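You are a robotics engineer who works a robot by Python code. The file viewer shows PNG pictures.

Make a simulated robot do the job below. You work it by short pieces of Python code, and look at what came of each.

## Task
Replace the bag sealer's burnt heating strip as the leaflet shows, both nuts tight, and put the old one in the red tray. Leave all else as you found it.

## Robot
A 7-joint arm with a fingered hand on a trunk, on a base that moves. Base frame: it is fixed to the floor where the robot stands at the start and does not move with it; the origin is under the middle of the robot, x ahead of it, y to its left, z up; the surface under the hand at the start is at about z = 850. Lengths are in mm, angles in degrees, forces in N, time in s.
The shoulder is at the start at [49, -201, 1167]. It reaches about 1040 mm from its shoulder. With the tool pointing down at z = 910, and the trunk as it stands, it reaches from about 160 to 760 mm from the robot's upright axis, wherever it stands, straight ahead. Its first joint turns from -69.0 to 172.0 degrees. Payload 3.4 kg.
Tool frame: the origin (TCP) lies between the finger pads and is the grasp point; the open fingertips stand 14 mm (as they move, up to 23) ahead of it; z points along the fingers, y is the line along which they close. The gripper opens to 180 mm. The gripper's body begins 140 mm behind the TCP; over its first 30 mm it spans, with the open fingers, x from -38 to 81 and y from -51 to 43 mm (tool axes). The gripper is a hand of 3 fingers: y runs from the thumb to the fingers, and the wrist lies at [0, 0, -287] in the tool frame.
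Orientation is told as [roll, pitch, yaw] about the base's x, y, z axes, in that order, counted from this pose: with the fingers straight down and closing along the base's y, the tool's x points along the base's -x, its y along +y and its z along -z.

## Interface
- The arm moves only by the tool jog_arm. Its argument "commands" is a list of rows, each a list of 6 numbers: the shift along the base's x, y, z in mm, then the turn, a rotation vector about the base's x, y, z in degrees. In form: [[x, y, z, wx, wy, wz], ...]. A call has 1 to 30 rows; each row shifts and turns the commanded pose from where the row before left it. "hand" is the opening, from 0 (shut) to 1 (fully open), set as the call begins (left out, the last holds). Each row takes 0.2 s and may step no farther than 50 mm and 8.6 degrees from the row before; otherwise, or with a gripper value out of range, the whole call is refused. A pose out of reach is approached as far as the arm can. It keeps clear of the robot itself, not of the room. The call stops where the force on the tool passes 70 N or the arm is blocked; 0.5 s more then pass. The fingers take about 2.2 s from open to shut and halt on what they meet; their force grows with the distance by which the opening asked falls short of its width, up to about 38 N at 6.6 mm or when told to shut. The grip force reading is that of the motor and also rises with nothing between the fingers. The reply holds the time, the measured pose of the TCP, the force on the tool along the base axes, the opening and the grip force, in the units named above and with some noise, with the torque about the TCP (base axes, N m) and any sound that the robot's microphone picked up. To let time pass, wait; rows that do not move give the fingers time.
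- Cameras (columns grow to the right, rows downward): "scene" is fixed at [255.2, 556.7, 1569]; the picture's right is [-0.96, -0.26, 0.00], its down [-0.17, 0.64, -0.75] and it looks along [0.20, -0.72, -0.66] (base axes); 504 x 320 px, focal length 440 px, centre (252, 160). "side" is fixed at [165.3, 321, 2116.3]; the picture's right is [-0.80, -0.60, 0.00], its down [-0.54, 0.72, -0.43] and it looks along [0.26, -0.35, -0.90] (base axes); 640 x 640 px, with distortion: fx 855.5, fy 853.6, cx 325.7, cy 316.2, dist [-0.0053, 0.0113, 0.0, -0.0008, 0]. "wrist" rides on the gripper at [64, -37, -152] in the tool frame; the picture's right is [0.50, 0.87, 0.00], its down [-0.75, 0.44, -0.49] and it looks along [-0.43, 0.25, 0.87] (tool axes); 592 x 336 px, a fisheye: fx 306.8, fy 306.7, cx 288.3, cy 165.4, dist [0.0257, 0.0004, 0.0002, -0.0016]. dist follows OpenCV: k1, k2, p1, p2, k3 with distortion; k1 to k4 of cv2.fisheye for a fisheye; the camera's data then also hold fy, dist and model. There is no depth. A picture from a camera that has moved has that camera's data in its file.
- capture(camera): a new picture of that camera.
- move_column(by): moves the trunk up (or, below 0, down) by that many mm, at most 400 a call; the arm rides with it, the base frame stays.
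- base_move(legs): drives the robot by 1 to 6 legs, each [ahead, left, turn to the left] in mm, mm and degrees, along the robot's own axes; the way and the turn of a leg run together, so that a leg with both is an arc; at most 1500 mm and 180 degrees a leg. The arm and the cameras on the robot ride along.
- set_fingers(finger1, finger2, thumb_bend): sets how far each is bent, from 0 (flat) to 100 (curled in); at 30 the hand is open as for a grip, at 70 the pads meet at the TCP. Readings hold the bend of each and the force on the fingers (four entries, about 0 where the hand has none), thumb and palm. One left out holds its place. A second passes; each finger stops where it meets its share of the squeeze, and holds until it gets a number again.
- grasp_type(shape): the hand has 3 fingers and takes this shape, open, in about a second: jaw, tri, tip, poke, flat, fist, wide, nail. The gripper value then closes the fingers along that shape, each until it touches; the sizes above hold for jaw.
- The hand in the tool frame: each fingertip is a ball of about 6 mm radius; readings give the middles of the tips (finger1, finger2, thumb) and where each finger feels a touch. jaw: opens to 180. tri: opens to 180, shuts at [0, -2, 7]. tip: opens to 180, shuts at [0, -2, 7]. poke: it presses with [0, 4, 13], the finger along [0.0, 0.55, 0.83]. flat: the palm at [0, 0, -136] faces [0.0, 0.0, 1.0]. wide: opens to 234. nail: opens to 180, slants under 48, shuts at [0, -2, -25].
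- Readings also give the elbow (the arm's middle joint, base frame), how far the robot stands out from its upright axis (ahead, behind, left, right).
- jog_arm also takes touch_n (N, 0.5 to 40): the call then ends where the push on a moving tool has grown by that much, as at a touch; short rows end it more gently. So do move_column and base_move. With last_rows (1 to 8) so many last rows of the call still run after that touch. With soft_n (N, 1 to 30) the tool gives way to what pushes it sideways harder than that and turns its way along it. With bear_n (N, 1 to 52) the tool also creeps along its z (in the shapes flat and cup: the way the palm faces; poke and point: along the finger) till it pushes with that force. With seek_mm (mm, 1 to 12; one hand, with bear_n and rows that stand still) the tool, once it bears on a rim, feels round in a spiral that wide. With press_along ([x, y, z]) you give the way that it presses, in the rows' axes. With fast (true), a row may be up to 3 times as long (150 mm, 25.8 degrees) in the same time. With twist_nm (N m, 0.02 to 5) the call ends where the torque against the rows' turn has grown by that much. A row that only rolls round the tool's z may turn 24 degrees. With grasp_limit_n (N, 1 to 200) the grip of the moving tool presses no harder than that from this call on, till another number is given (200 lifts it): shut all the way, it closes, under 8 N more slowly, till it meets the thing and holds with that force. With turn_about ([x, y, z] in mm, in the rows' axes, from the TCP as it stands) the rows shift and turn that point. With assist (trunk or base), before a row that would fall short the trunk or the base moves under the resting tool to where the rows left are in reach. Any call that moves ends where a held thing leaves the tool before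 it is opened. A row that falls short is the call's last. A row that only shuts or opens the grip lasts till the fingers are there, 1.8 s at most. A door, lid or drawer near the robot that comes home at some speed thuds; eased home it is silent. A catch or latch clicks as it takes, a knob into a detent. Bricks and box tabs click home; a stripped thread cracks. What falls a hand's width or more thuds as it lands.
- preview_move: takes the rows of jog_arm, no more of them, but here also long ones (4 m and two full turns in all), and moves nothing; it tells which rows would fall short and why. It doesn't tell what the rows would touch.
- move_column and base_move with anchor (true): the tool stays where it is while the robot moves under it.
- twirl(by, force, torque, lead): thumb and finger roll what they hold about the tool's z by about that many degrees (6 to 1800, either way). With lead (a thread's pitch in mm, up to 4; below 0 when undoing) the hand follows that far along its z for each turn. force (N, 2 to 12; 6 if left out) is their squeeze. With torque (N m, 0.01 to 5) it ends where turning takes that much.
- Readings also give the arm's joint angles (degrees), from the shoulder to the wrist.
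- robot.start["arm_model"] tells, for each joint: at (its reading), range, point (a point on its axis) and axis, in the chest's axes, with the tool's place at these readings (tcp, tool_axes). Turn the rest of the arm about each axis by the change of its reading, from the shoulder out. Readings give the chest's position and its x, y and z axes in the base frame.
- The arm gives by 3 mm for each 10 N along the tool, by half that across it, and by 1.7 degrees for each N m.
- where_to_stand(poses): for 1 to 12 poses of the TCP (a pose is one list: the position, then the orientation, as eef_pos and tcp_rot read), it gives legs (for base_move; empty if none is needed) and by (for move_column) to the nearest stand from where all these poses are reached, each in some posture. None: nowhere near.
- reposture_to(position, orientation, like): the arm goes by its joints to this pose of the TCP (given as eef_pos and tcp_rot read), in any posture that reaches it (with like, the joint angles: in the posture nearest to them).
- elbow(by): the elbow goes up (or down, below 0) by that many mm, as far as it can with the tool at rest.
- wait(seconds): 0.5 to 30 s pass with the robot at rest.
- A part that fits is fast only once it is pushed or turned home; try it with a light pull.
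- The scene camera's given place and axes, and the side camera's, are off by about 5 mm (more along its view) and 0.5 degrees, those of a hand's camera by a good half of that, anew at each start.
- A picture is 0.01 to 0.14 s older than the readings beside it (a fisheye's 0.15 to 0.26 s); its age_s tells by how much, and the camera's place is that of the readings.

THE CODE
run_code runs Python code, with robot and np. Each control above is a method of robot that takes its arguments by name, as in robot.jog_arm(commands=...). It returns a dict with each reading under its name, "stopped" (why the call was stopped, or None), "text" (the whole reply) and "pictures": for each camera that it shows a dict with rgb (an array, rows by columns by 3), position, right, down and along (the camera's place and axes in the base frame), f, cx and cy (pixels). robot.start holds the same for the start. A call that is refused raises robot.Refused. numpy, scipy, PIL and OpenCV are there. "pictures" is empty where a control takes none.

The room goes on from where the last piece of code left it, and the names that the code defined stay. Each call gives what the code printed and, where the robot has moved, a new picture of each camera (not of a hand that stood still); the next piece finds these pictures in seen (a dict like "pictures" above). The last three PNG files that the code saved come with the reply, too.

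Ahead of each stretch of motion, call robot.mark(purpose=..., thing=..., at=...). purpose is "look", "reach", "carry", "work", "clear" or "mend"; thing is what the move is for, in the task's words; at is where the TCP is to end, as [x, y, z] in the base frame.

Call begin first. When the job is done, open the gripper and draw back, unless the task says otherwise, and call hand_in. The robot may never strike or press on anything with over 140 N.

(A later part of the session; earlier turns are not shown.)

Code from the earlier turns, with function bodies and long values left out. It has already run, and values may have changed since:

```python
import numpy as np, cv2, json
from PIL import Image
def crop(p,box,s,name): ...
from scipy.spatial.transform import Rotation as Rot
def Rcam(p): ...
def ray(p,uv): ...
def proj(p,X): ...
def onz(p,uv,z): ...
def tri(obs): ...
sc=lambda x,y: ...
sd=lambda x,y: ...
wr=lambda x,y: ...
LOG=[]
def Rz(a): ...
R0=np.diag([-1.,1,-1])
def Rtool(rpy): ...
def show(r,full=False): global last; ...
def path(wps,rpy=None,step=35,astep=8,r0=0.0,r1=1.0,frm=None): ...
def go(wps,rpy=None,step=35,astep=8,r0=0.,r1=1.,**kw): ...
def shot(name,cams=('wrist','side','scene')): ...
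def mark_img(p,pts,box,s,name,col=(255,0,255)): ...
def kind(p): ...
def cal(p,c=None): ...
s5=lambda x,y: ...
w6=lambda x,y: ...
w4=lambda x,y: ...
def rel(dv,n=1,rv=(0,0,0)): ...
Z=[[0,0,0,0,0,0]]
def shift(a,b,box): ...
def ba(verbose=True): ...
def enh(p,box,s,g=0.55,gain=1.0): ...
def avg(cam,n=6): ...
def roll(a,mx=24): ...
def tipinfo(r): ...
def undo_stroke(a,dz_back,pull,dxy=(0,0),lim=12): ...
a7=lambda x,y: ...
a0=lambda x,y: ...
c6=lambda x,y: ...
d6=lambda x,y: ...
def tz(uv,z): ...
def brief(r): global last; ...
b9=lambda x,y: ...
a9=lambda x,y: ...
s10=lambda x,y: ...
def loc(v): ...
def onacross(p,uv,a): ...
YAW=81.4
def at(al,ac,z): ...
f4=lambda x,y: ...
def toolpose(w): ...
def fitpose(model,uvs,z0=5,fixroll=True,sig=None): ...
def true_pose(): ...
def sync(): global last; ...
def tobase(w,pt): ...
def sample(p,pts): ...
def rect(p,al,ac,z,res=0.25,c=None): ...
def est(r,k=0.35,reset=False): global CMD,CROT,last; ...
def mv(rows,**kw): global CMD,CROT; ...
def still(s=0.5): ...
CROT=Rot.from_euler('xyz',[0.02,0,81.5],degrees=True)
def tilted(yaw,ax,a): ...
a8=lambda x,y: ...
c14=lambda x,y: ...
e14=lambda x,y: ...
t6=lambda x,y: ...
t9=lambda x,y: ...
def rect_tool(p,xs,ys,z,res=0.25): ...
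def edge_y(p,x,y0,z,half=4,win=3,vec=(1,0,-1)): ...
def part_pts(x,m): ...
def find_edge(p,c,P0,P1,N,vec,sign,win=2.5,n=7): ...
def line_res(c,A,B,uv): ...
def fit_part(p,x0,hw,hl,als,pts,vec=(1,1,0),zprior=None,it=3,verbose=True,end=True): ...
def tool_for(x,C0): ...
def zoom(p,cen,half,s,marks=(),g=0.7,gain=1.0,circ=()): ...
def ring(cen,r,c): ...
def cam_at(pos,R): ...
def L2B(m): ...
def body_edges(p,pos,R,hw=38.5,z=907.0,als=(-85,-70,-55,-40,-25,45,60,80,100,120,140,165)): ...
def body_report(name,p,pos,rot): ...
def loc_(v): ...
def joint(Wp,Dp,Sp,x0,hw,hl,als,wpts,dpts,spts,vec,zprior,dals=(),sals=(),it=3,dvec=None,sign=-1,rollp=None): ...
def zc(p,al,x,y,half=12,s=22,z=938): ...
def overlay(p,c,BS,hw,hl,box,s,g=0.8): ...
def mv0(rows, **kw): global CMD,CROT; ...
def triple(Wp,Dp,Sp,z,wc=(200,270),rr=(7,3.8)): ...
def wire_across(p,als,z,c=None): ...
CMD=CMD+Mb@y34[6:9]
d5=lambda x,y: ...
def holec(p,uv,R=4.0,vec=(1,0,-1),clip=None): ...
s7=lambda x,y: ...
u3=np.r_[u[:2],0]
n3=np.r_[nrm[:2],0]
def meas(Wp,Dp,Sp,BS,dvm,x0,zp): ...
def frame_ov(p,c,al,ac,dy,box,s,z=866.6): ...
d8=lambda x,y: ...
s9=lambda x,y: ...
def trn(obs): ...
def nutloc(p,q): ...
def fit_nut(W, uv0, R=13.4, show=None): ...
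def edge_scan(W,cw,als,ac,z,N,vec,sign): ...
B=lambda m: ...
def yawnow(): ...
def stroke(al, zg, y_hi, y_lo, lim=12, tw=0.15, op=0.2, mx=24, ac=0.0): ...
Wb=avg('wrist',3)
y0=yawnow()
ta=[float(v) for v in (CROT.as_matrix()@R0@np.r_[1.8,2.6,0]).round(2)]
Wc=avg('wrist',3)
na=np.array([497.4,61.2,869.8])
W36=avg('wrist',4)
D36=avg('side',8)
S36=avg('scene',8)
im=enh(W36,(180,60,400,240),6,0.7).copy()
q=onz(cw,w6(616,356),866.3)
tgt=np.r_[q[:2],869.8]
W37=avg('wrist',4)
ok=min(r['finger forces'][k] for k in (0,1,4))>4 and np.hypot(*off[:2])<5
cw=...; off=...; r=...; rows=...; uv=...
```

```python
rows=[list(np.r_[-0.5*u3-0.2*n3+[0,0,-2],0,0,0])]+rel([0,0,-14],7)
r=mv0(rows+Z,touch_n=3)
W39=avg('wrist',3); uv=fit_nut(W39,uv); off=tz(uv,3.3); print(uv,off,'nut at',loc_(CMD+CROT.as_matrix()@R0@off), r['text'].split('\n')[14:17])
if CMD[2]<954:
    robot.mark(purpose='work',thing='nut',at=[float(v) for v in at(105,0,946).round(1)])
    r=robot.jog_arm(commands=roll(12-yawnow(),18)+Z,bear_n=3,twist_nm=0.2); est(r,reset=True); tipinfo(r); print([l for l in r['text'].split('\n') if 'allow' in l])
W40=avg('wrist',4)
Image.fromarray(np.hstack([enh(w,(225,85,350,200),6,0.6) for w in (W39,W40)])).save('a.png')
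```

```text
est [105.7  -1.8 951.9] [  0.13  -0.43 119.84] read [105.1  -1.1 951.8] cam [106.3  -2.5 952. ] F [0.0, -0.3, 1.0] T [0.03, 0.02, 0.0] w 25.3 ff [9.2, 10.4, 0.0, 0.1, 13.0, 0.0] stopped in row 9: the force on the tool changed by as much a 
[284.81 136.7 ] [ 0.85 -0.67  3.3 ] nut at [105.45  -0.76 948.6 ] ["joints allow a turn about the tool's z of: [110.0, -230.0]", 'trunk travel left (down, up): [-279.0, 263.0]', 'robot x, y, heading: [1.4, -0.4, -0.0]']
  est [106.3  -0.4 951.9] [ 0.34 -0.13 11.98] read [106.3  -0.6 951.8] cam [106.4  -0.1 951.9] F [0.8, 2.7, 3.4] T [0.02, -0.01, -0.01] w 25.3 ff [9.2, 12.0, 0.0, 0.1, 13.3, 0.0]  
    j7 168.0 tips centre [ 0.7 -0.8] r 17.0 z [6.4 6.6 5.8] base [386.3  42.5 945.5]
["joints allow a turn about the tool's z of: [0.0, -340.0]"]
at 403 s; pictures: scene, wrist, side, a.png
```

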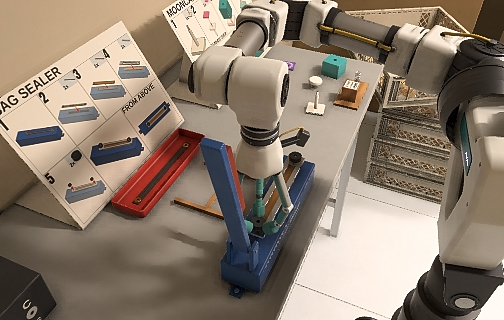

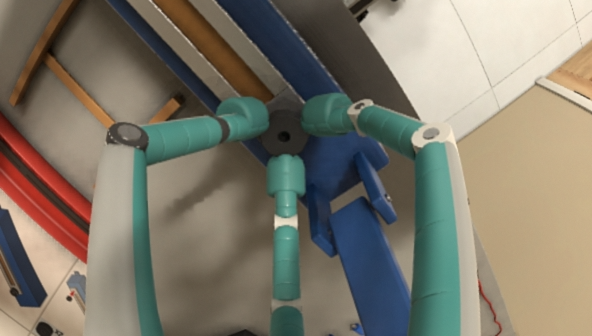

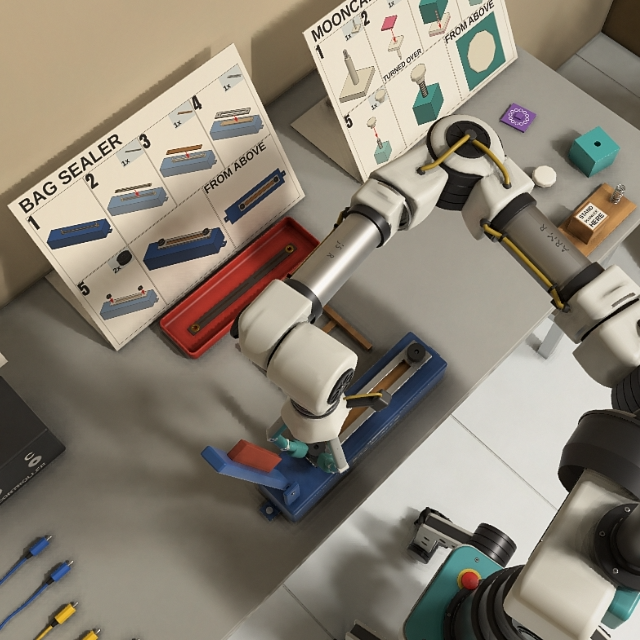

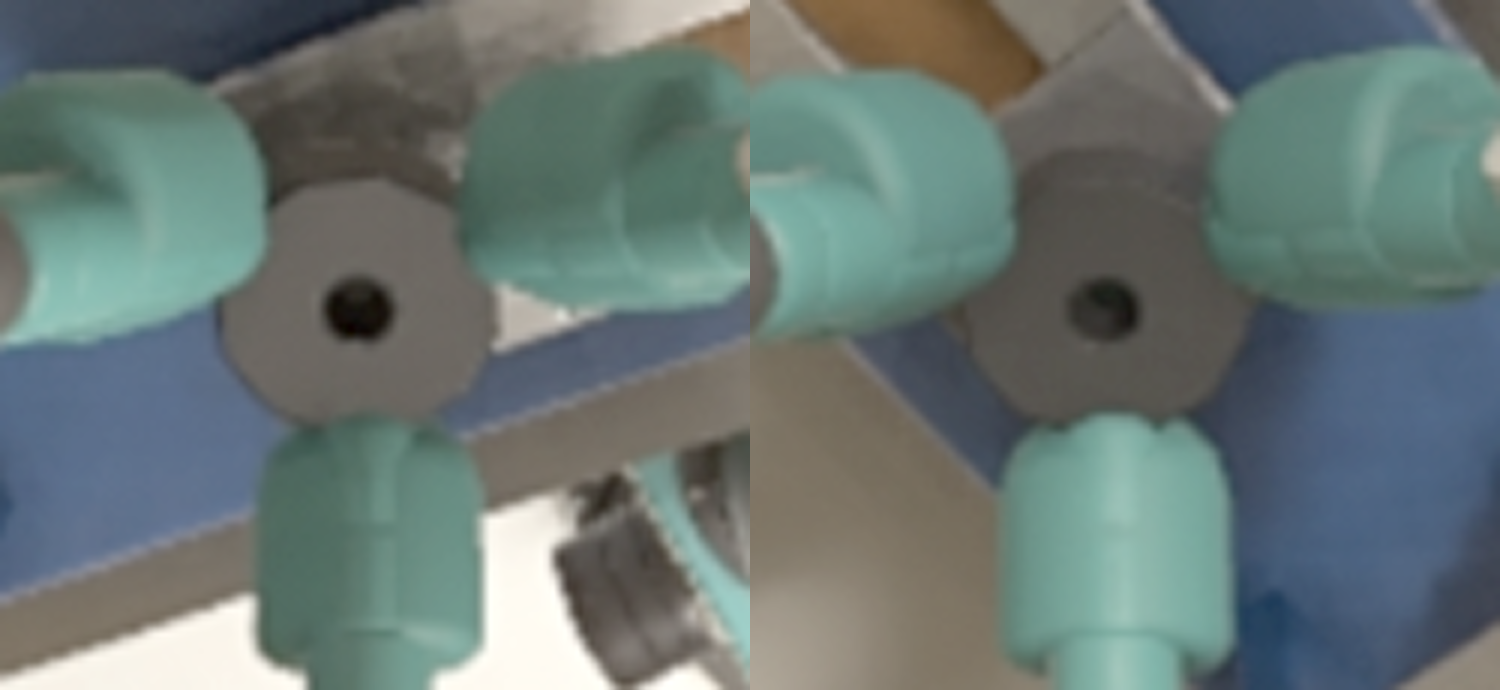

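```python
tot=108
for zg in (950.3,949.3,948.8):
    r=stroke(105,zg,187,12,op=0.19)
    if r['stopped']: print(r['stopped']); break
    tot+=175
print('total',tot)
W41=avg('wrist',4)
Image.fromarray(np.hstack([enh(w,(225,85,350,200),6,0.6) for w in (W40,W41)])).save('a.png')
```

```text
est [104.1  -0.8 949.6] [  -0.06   -0.01 -173.02] read [102.6  -2.1 948.7] cam [102.3  -2.6 947.6] F [0.5, -0.3, 0.1] T [0.06, -0.03, 0.02] w 32.3 ff [0.1, 0.0, 0.0, 0.0, 0.1, 0.0]  
  est [104.1  -0.8 949.6] [  -0.06   -0.01 -173.02] read [102.8  -2.1 948.5] cam [102.5  -2.7 947.4] F [-0.02, 0.44, 0.24] T [-0.04, -0.01, 0.05] w 22.4 ff [8.5, 6.6, 0.0, 0.1, 9.5, 0.0]  
    j7 -6.5 tips centre [ 1.1 -1.2] r 17.5 z [6.4 6.8 7.8] base [385.8  41.5 941.5]
  est [105.3   1.  947. ] [ 0.15 -0.1  11.59] read [105.2   1.  947.6] cam [105.5   1.1 946.4] F [3.2, 3.7, 2.3] T [0.07, 0.01, 0.06] w 22.4 ff [12.9, 11.5, 0.0, 0.1, 12.8, 0.0]  
  est [104.4  -0.8 949.5] [  -0.13   -0.07 -172.83] read [103.9  -1.1 950. ] cam [102.6  -3.6 949.8] F [1.3, 0.9, 0.1] T [-0.03, 0.0, -0.04] w 34.7 ff [0.0, 0.1, 0.0, 0.0, 0.0, 0.0]  
  est [104.4  -0.8 949.5] [  -0.13   -0.07 -172.83] read [104.1  -1.6 949.6] cam [102.8  -4.1 949.4] F [0.24, -0.26, -0.13] T [-0.01, 0.02, 0.01] w 24.0 ff [7.7, 7.1, 0.0, 0.0, 7.8, 0.0]  
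    j7 -6.9 tips centre [ 1.9 -0.2] r 17.0 z [6.7 7.3 6.9] base [387.4  41.8 942.6]
  est [105.6   1.1 948. ] [ 0.01 -0.4  12.13] read [106.5   0.3 947.3] cam [104.8   1.8 948.8] F [5.3, 4.3, 1.3] T [0.07, -0.03, 0.01] w 25.2 ff [10.9, 11.7, 0.1, 0.0, 11.3, 0.1]  
  est [104.2  -1.3 948.2] [  -0.05    0.04 -172.98] read [103.   -2.1 947.9] cam [102.3  -5.1 946.4] F [0.2, 0.1, -0.3] T [0.01, -0.01, 0.0] w 33.4 ff [0.0, 0.1, 0.0, 0.0, 0.0, 0.0]  
  est [104.2  -1.3 948.2] [  -0.05    0.04 -172.98] read [104.3  -3.5 948. ] cam [101.6  -5.1 947.8] F [-0.46, 0.54, 0.13] T [0.01, -0.02, 0.0] w 22.5 ff [7.4, 6.6, 0.1, 0.0, 8.4, 0.1]  
    j7 -6.2 tips centre [3.5 0.5] r 17.2 z [7.  7.5 7.2] base [387.1  41.8 940.8]
  est [105.1   1.4 946.9] [-0.23  0.18 12.13] read [105.2   0.8 946.6] cam [104.9   2.  947.2] F [9.5, 5.0, 0.9] T [0.08, -0.07, 0.03] w 23.8 ff [11.3, 12.7, 0.0, 0.0, 11.4, 0.0]  
total 633
at 428 s; pictures: scene, wrist, side, a.png
```

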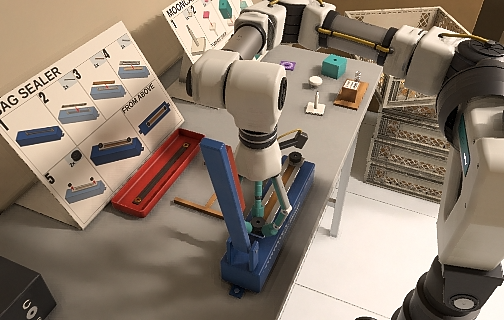

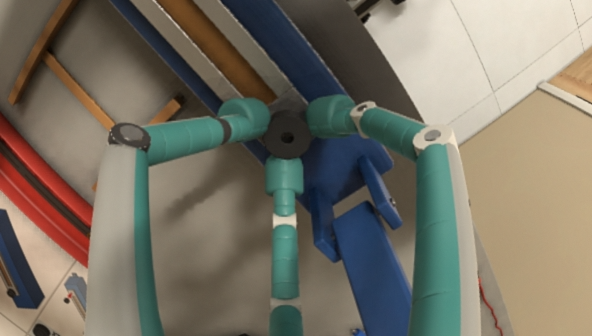

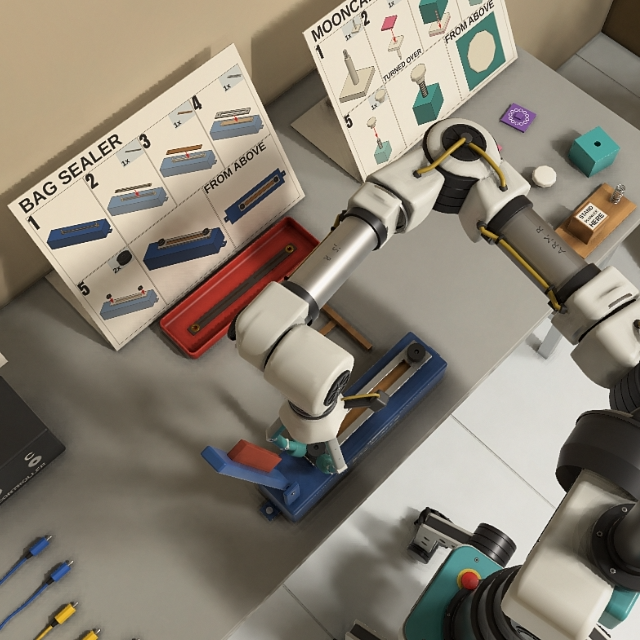

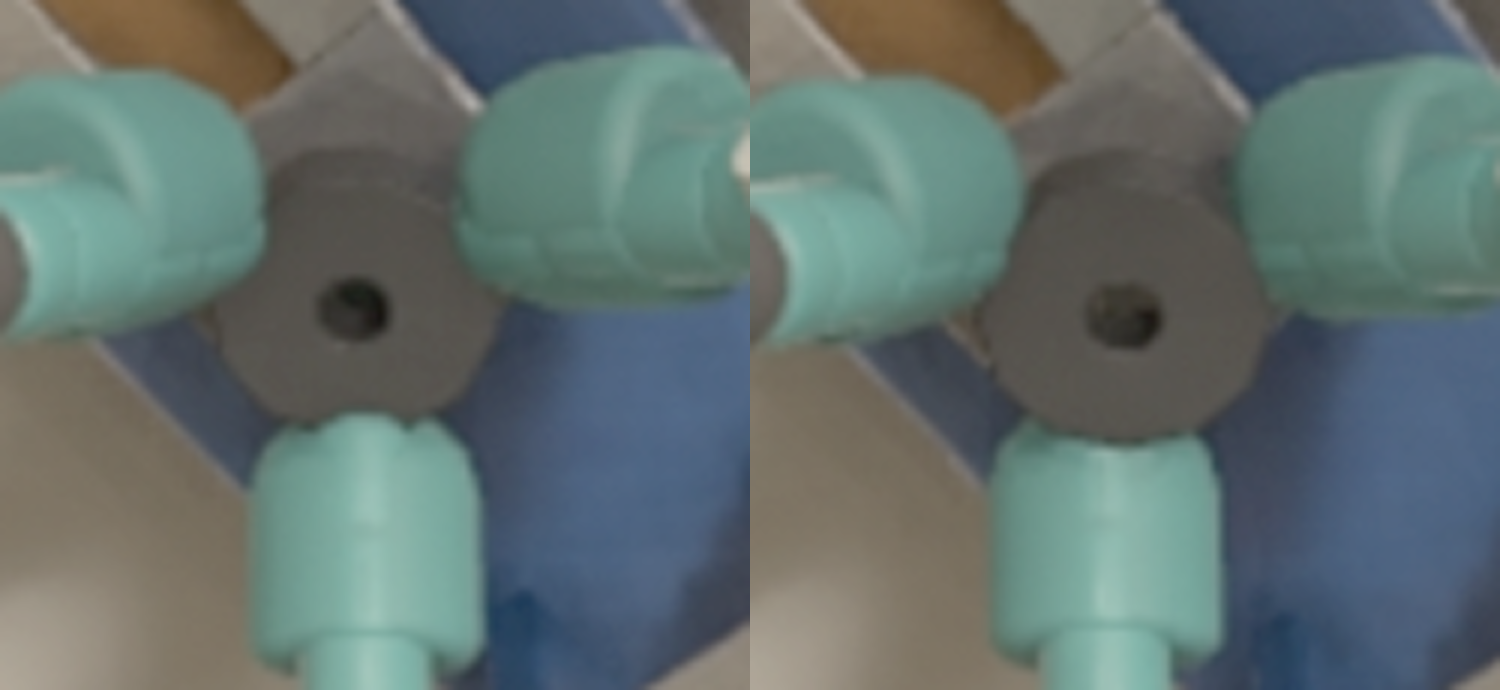

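```python
CMD=at(103.0,-3.5,946.7); CROT=Rot.from_euler('xyz',[0,0,12.0],degrees=True)
def stroke2(al,zg,y_hi,y_lo,lim=12,tw=0.15,op=0.19,mx=24,nz=4,bear=1.5):
    global CMD,CROT
    dv=at(al,0,zg)-CMD; a=y_hi-yawnow()
    r=mv(Z*2+[list(np.r_[dv/2,0,0,8])]*2+roll(a-16),hand=op)
    r=mv0(Z*nz,hand=0,grasp_limit_n=lim); tipinfo(r)
    free=CMD.copy(); kw=dict(bear_n=bear) if bear else {}
    r=robot.jog_arm(commands=roll(y_lo-y_hi,mx)+Z,twist_nm=tw,**kw)
    est(r,reset=True)
    if not r['stopped']: CMD=np.r_[free[:2],CMD[2]-0.3]
    return r
for zg in (948.2,947.8):
    r=stroke2(105,zg,187,12)
    if r['stopped']: print(r['stopped']); break
    tot+=175
print('total',tot)
W42=avg('wrist',4)
Image.fromarray(np.hstack([enh(w,(225,85,350,200),6,0.6) for w in (W41,W42)])).save('a.png')
```

```text
est [104.6   0.2 948.2] [  -0.13    0.05 -172.9 ] read [104.6   2.1 948.3] cam [103.1  -0.9 948.2] F [-0.4, 0.0, 0.2] T [0.02, 0.02, -0.05] w 34.4 ff [0.1, 0.0, 0.0, 0.1, 0.0, 0.0]  
  est [104.6   0.2 948.2] [  -0.13    0.05 -172.9 ] read [104.7   1.8 947.9] cam [103.3  -1.1 947.8] F [-0.3, 0.14, 0.12] T [0.01, 0.01, -0.02] w 24.6 ff [8.2, 6.6, 0.0, 0.0, 7.7, 0.1]  
    j7 -7.0 tips centre [-1.  -0.2] r 17.7 z [7.4 7.5 7.2] base [387.9  41.5 940.5]
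  est [104.4   0.9 947. ] [-0.48  0.45 12.01] read [104.6   0.2 947.1] cam [104.2   1.6 946.8] F [-1.8, 0.8, 2.5] T [0.0, 0.0, 0.02] w 25.0 ff [13.1, 10.1, 0.1, 0.0, 10.6, 0.0]  
  est [104.7  -0.1 947.5] [  -0.45    0.44 -173.05] read [104.7   0.8 947.1] cam [103.7  -1.2 946.9] F [-0.2, 0.7, 0.7] T [0.02, 0.0, -0.01] w 34.5 ff [0.1, 0.0, 0.0, 0.0, 0.1, 0.0]  
  est [104.7  -0.1 947.5] [  -0.45    0.44 -173.05] read [104.9   1.  946.9] cam [103.9  -1.  946.6] F [0.59, 0.26, -0.17] T [0.0, -0.02, 0.01] w 24.1 ff [7.5, 6.6, 0.1, 0.1, 7.2, 0.1]  
    j7 -6.4 tips centre [-1.2 -1. ] r 17.6 z [6.9 6.9 6.9] base [386.9  42.6 940. ]
  est [104.8  -0.  945.7] [-0.15  0.68 12.14] read [104.9  -0.4 945.8] cam [104.8   0.3 945.6] F [-2.6, -0.8, 0.5] T [-0.02, 0.08, 0.0] w 25.2 ff [11.5, 11.7, 0.0, 0.1, 10.0, 0.0]  
total 983
at 444 s; pictures: scene, wrist, side, a.png
```

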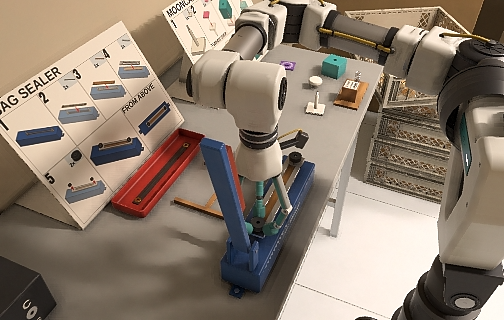

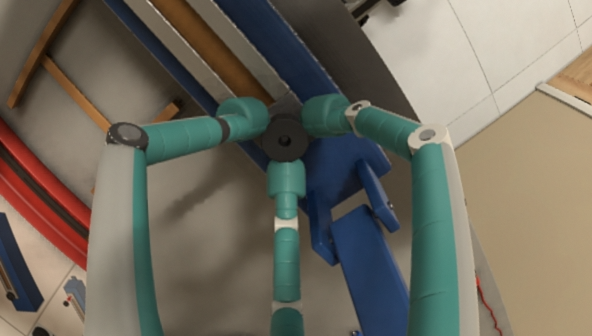

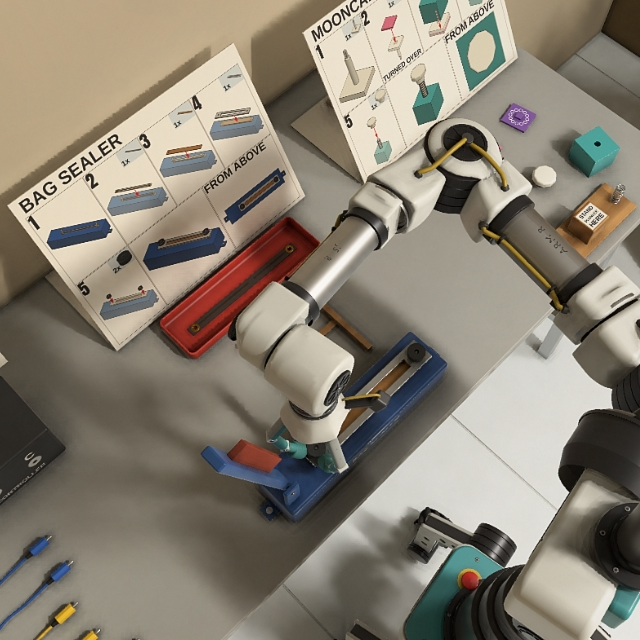

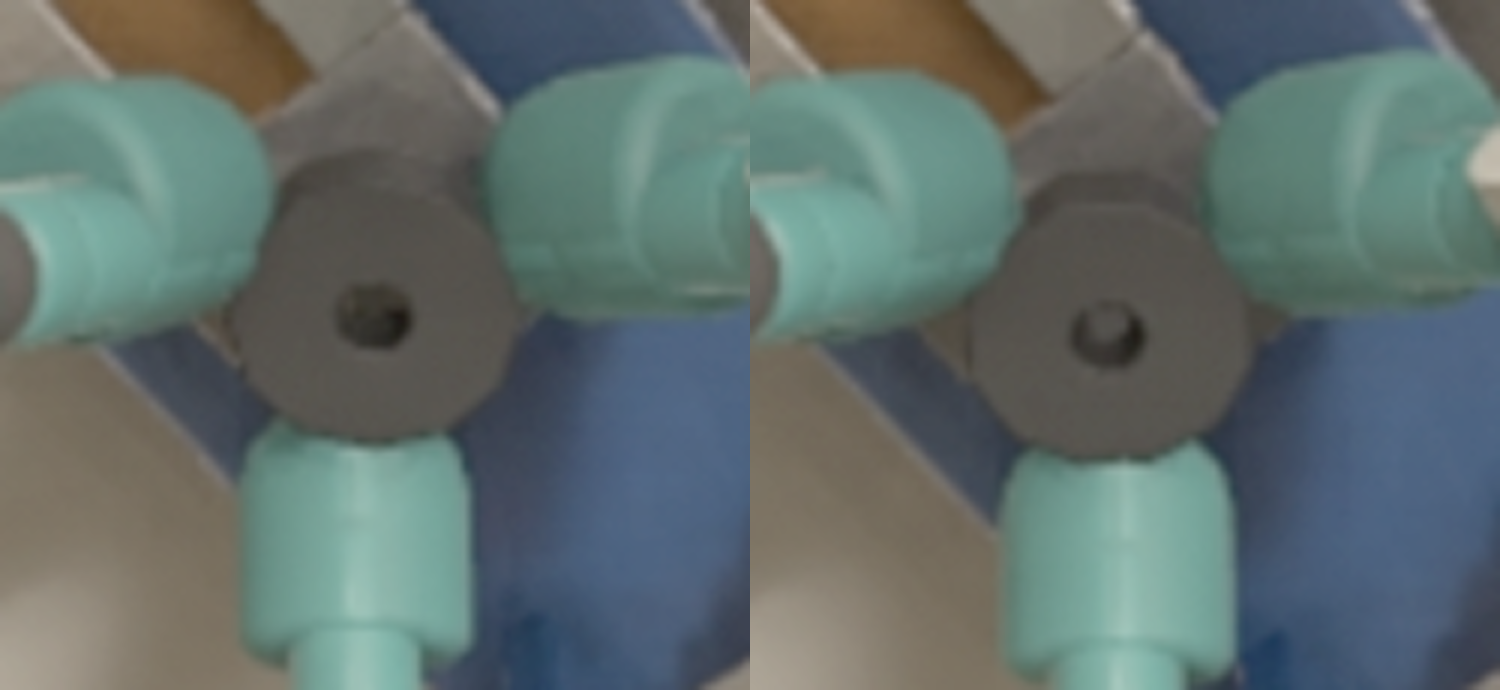

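```python
def stroke2(al,zg,y_hi,y_lo,lim=12,tw=0.15,op=0.19,mx=24,nz=4,bear=1.5,lev=(0,0)):
    global CMD,CROT
    dv=at(al,0,zg)-CMD; a=y_hi-yawnow()
    r=mv(Z*2+[list(np.r_[dv/2,lev[0]/2,lev[1]/2,8])]*2+roll(a-16),hand=op)
    r=mv0(Z*nz,hand=0,grasp_limit_n=lim); tipinfo(r)
    free=CMD.copy(); kw=dict(bear_n=bear) if bear else {}
    r=robot.jog_arm(commands=roll(y_lo-y_hi,mx)+Z,twist_nm=tw,**kw)
    est(r,reset=True)
    if not r['stopped']: CMD=np.r_[free[:2],CMD[2]-0.3]
    return r
for zg in (947.3,946.9):
    lev=0.6*(Rot.from_euler('z',yawnow(),degrees=True)*CROT.inv()).as_rotvec(degrees=True)
    r=stroke2(105,zg,187,12,lev=lev)
    if r['stopped']: print(r['stopped']); break
    tot+=175
print('total',tot)
W43=avg('wrist',4)
Image.fromarray(np.hstack([enh(w,(225,85,350,200),6,0.6) for w in (W42,W43)])).save('a.png')
```

```text
est [105.   -0.  947.2] [  -0.16    0.07 -173.12] read [105.3   0.5 947.4] cam [104.5  -0.5 946.6] F [-0.1, -0.2, -0.6] T [0.0, 0.02, 0.0] w 34.0 ff [0.0, 0.0, 0.0, 0.0, 0.0, 0.0]  
  est [105.   -0.  947.2] [  -0.16    0.07 -173.12] read [105.7   0.6 947.1] cam [105.   -0.4 946.2] F [0.61, 0.6, 0.07] T [0.0, 0.01, -0.01] w 22.3 ff [7.6, 7.9, 0.0, 0.1, 8.5, 0.0]  
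    j7 -6.5 tips centre [-0.4  1.2] r 16.8 z [7.1 7.2 7.1] base [387.6  41.4 940. ]
  est [104.6   0.1 945.4] [-0.54  0.21 11.61] read [105.4  -0.7 946.1] cam [103.8   0.9 944.8] F [-1.1, -3.4, 2.4] T [0.04, -0.02, 0.01] w 21.7 ff [10.4, 11.2, 0.0, 0.0, 12.8, 0.1]  
  est [104.9   0.2 947. ] [  -0.2    -0.09 -172.92] read [104.6   1.1 948. ] cam [105.1   0.3 946.6] F [-0.7, 0.4, -0.9] T [0.01, 0.01, 0.03] w 33.8 ff [0.0, 0.0, 0.0, 0.0, 0.0, 0.0]  
  est [104.9   0.2 947. ] [  -0.2    -0.09 -172.92] read [106.3   0.3 947.3] cam [105.2   0.  947.2] F [0.44, 0.77, -0.04] T [0.01, -0.01, 0.02] w 23.5 ff [10.6, 11.0, 0.0, 0.1, 11.8, 0.0]  
    j7 -7.2 tips centre [-1.   1.6] r 17.0 z [7.6 7.  6.3] base [386.9  41.5 940.3]
  est [103.5   0.  945.7] [-0.13  0.   12.07] read [103.2  -0.4 946.2] cam [103.7   0.5 945.2] F [-2.8, -3.8, 0.5] T [-0.02, 0.01, 0.05] w 23.5 ff [11.4, 11.6, 0.0, 0.0, 12.7, 0.1]  
total 1333
at 460 s; pictures: scene, wrist, side, a.png
```

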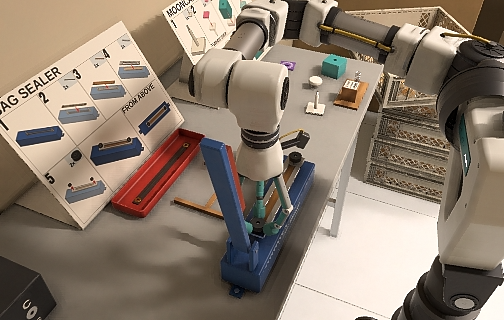

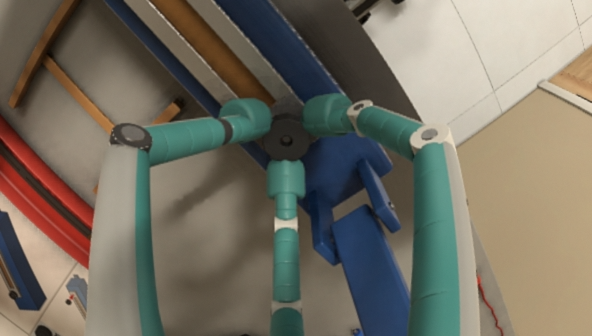

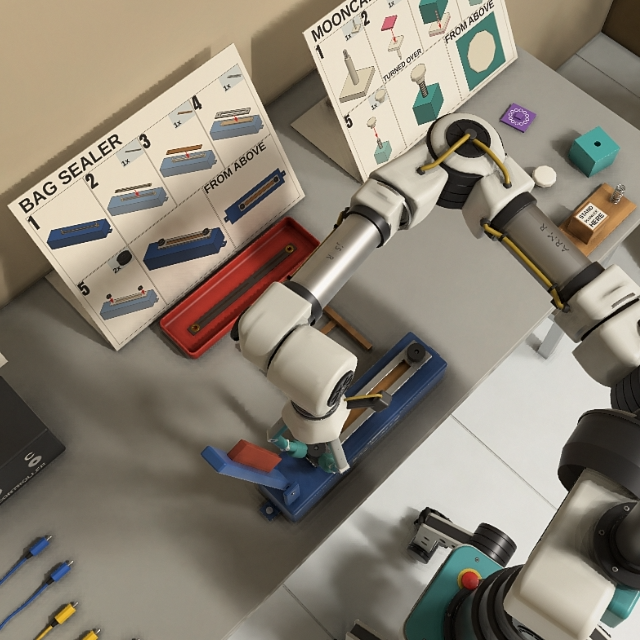

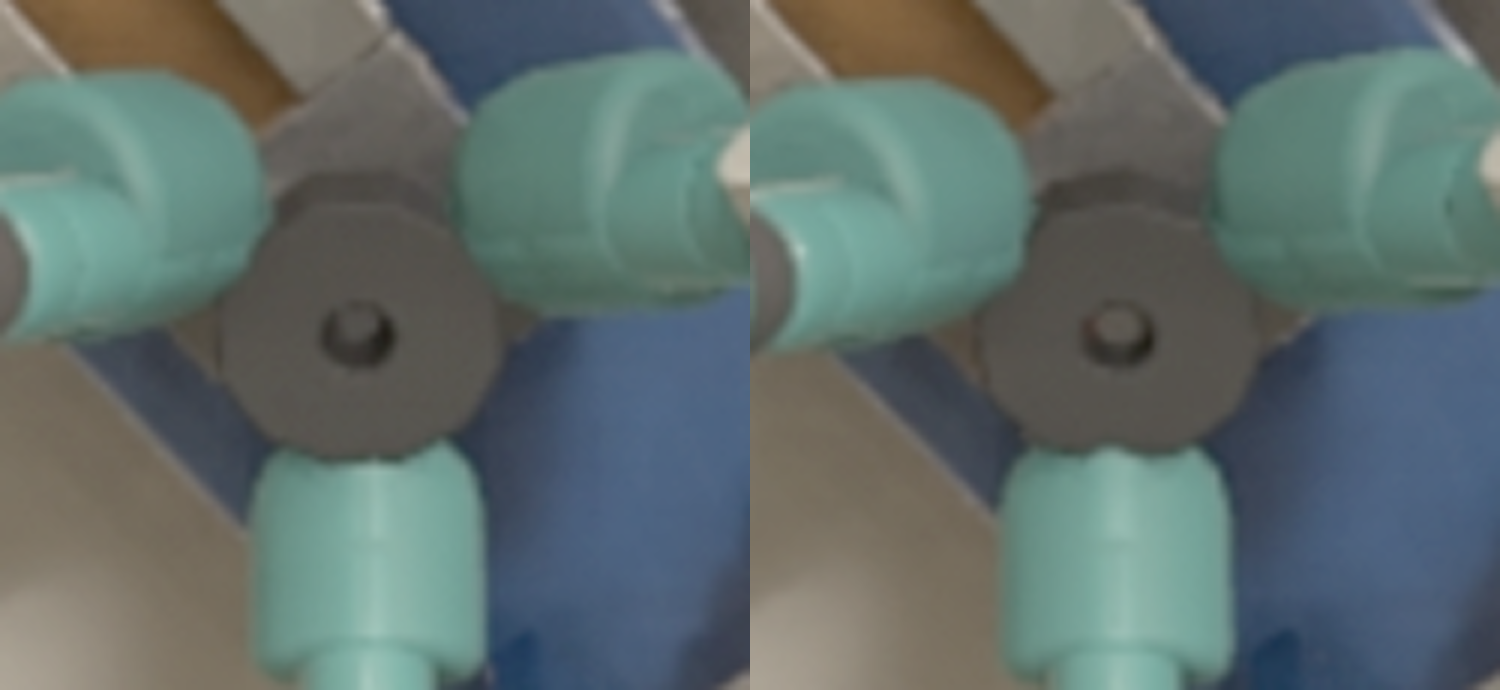

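```python
r=stroke2(105,946.6,187,12,lim=24,tw=0.36,mx=9,nz=6,bear=None); print(r['stopped'],'yaw',yawnow())
keep=CMD.copy()
r=robot.wait(seconds=0.5); est(r,k=0); tipinfo(r); print(r['text'][-100:])
W44=avg('wrist',4)
Image.fromarray(np.hstack([enh(w,(225,85,350,200),6,0.6) for w in (W43,W44)])).save('a.png')
```

```text
est [105.   -0.1 947.1] [  -0.13   -0.12 -173.03] read [106.    0.7 948. ] cam [103.7  -1.4 947.9] F [0.3, -0.8, 0.1] T [0.0, 0.05, -0.02] w 34.6 ff [0.1, 0.0, 0.0, 0.0, 0.0, 0.0]  
  est [105.   -0.1 947.1] [  -0.13   -0.12 -173.03] read [105.8   0.6 947.7] cam [105.1  -1.  946.3] F [0.63, 0.53, 0.41] T [-0.01, -0.01, 0.04] w 24.4 ff [14.7, 15.5, 0.1, 0.0, 15.3, 0.0]  
    j7 -6.8 tips centre [-0.   0.3] r 16.6 z [7.2 7.1 6.2] base [387.9  42.4 940.9]
  est [104.2   0.6 946.1] [ 0.    0.01 12.24] read [104.2  -0.1 946.5] cam [104.2   1.3 945.7] F [-1.0, -3.1, -0.7] T [0.04, -0.02, 0.11] w 24.4 ff [21.9, 24.1, 0.1, 0.0, 21.6, 0.1]  
None yaw 12.237166470098645
  est [105.   -0.1 945.8] [ 0.    0.01 12.24] read [104.2  -0.1 946.5] cam [104.1   1.3 945.7] F [-0.46, -3.13, -0.07] T [0.01, 0.01, 0.12] w 24.4 ff [21.9, 24.1, 0.0, 0.0, 21.5, 0.0]  
    j7 168.0 tips centre [-0.3  0.5] r 16.3 z [6.9 7.1 6. ] base [387.2  41.8 939.8]
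, -4.6, 1167.2]
chest axes: [[0.995, 0.0004, -0.0996], [0.0, 1.0, 0.0035], [0.0996, -0.0035, 0.995]]
at 472 s; pictures: scene, wrist, side, a.png
```

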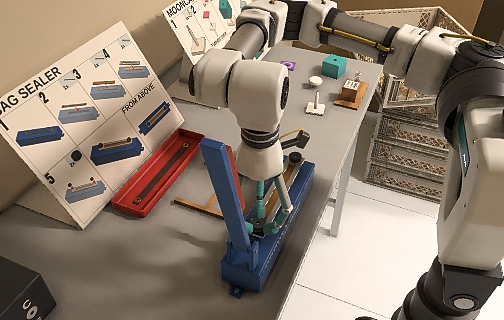

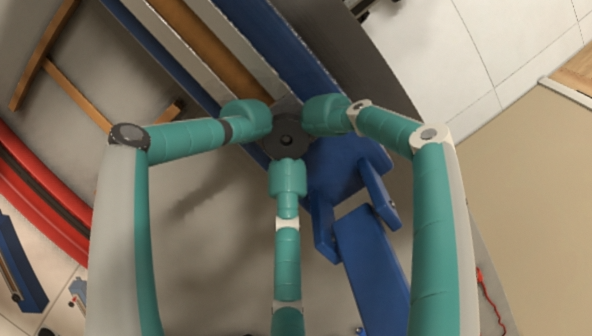

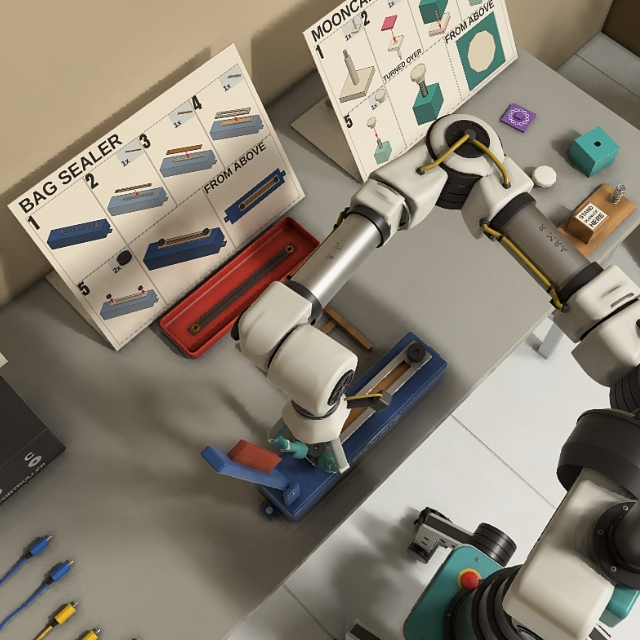

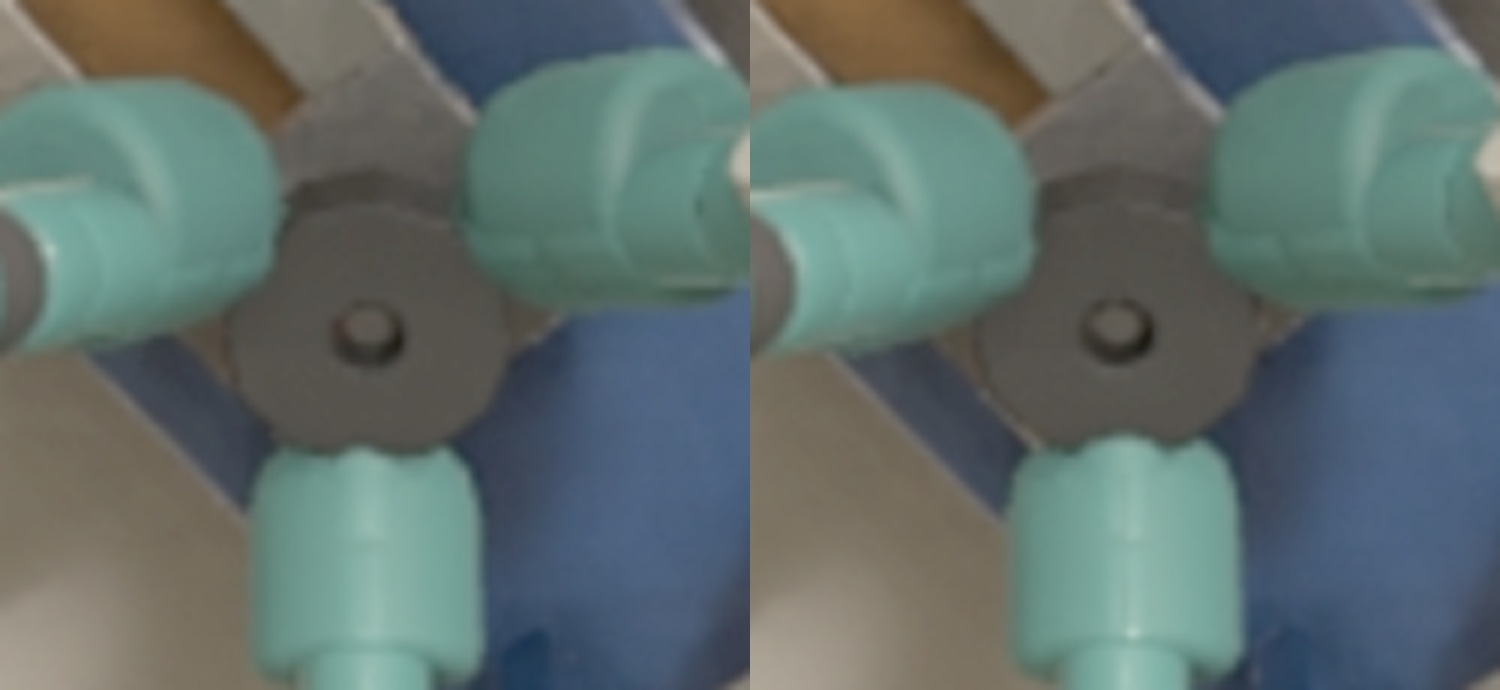

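```python
CMD=at(105,-0.1,946.9)
r=stroke2(105,946.4,187,77,lim=24,tw=0.35,mx=5,nz=7,bear=None); print(r['stopped'],'turned',187-yawnow())
r=robot.wait(seconds=0.5); est(r,k=0); tipinfo(r); print(r['text'][-100:])
W45=avg('wrist',4)
Image.fromarray(np.hstack([enh(w,(225,85,350,200),6,0.6) for w in (Wc,W45)])).save('a.png')
```

```text
est [105.1  -0.1 946.6] [   0.02   -0.11 -173.07] read [105.1   0.5 947. ] cam [105.6  -1.2 946.9] F [0.2, 0.3, -0.5] T [-0.01, 0.02, -0.03] w 34.1 ff [0.1, 0.0, 0.1, 0.0, 0.1, 0.0]  
  est [105.1  -0.1 946.6] [   0.02   -0.11 -173.07] read [105.5   0.8 946.6] cam [104.3  -1.4 946.9] F [0.3, -0.22, 0.05] T [-0.03, -0.01, -0.02] w 23.6 ff [15.4, 15.5, 0.0, 0.1, 17.2, 0.0]  
    j7 -6.3 tips centre [-0.1  0.6] r 16.7 z [7.5 7.  5.7] base [388.1  41.7 939.9]
  est [101.3   6.8 945.8] [-0.28  0.04 76.28] read [101.1   7.2 945.4] cam [101.4   6.4 946.1] F [15.8, -14.9, 0.5] T [-0.06, -0.1, -0.04] w 15.2 ff [0.0, 0.0, 0.1, 0.1, 49.0, 0.0]  
None turned 110.71625444081216
  est [105.1  -0.1 945.5] [-0.28  0.04 76.28] read [101.3   7.3 945.6] cam [101.5   7.8 944.4] F [15.98, -14.16, 0.46] T [-0.07, -0.04, -0.07] w 13.3 ff [0.0, 0.1, 0.0, 0.1, 51.5, 0.0]  
    j7 103.4 tips centre [  6.6 -25.7] r 19.5 z [2.7 1.7 4.2] base [417.3  24.7 942.9]
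9, 1169.8]
chest axes: [[0.9949, 0.0006, -0.1004], [0.0001, 1.0, 0.0069], [0.1004, -0.0069, 0.9949]]
at 485 s; pictures: scene, wrist, side, a.png
```

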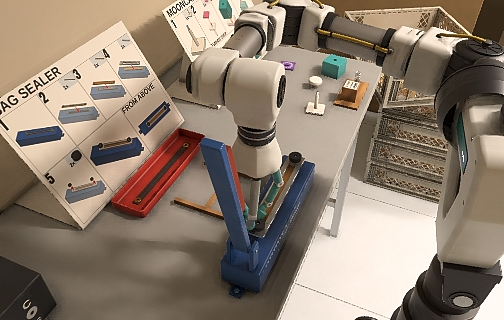

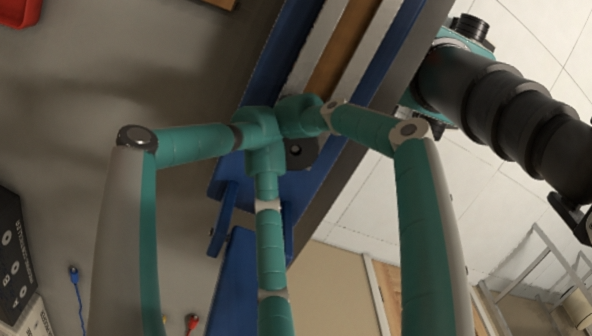

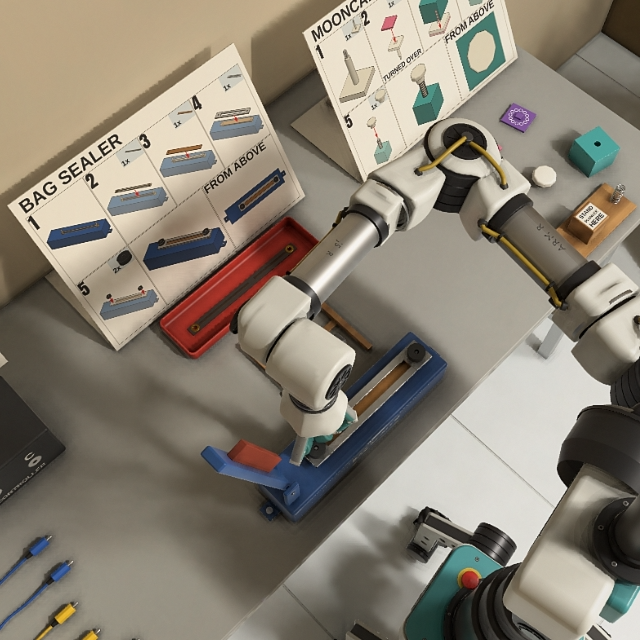

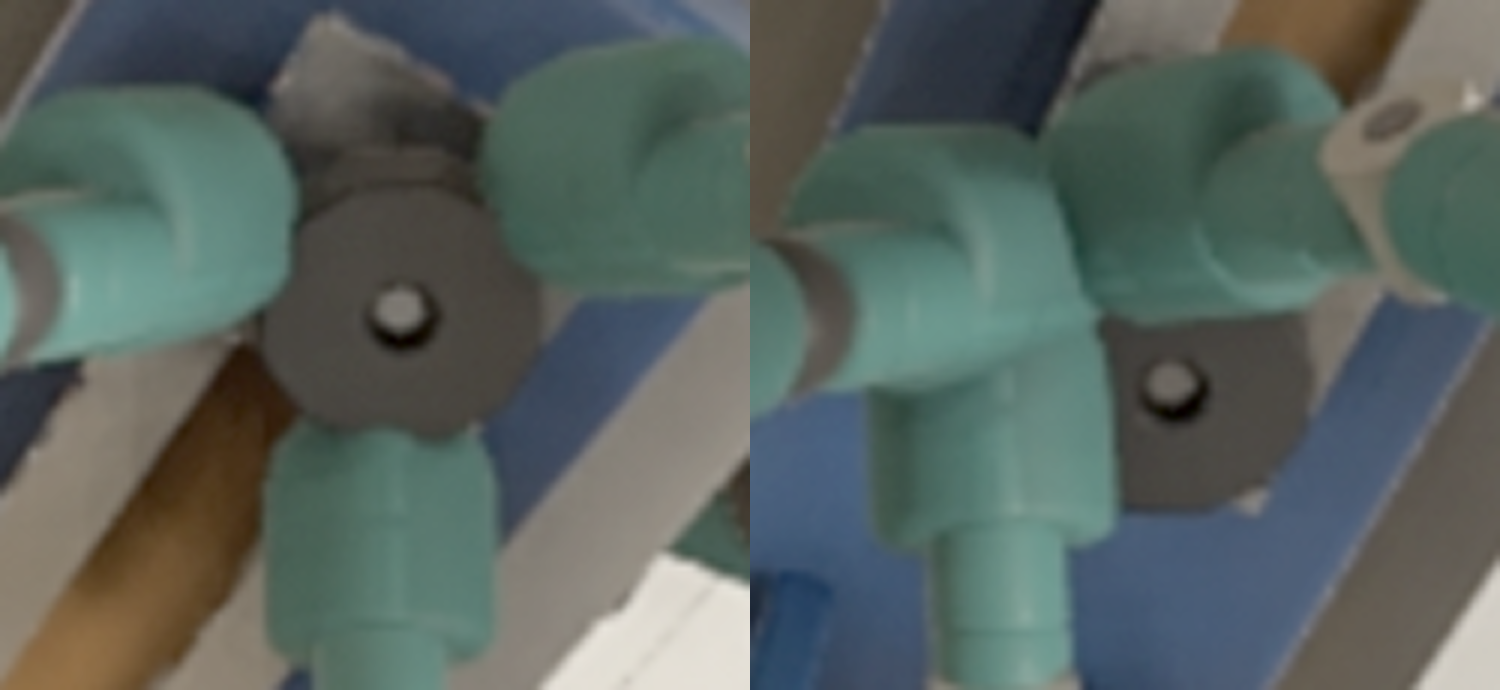

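```python
print(r['text']); print(LOG[-2]['fingertips'],LOG[-2].get('touch'))
print(robot.start.keys())
Image.fromarray(enh(W45,(180,40,420,260),5,0.6)).save('a.png')
S46=avg('scene',6); Image.fromarray(enh(S46,(225,160,305,255),10,0.7)).save('b.png')
```

```text
time_s: 485.1
eef_pos: [393.9, 37.2, 945.6]
tcp_rot: [-0.3, -0.1, 76.4]
force: [15.8, -14.3, -0.4]
mean force: [15.98, -14.16, 0.46]
ft_torque: [-0.07, -0.04, -0.07]
width: 13.3
gripper_force: 23.5
shape: tip
bend: [72.0, 73.0, 67.0]
finger forces: [0.0, 0.1, 0.0, 0.1, 51.5, 0.0]
fingertips: [[6.6, -6.2, 2.7], [-5.1, -10.1, 1.7], [-0.4, -7.5, 4.2]]
touch: [-, -, [-0.7, -8.0, 5.7]]
joint angles: [98.2, 20.8, -82.7, 110.1, -85.4, 97.3, 103.4]
elbow: [417.9, -307.1, 1191.2]
trunk travel left (down, up): [-276.0, 267.0]
robot x, y, heading: [1.4, -0.4, -0.0]
stands out: [515.0, 255.0, 238.0, 380.0]
chest position: [35.3, -7.9, 1169.8]
chest axes: [[0.9949, 0.0006, -0.1004], [0.0001, 1.0, 0.0069], [0.1004, -0.0069, 0.9949]]
[[6.6, -6.2, 2.7], [-5.3, -11.2, 1.6], [-0.7, -7.8, 3.0]] [None, None, [-0.8, -7.7, 5.7]]
dict_keys(['stopped', 'text', 'time_s', 'eef_pos', 'tcp_rot', 'force', 'ft_torque', 'width', 'gripper_force', 'shape', 'bend', 'finger forces', 'fingertips', 'joint angles', 'elbow', 'trunk travel left (down, up)', 'robot x, y, heading', 'stands out', 'chest position', 'chest axes', 'pictures', 'arm_model'])
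at 485 s; pictures: a.png, b.png
```

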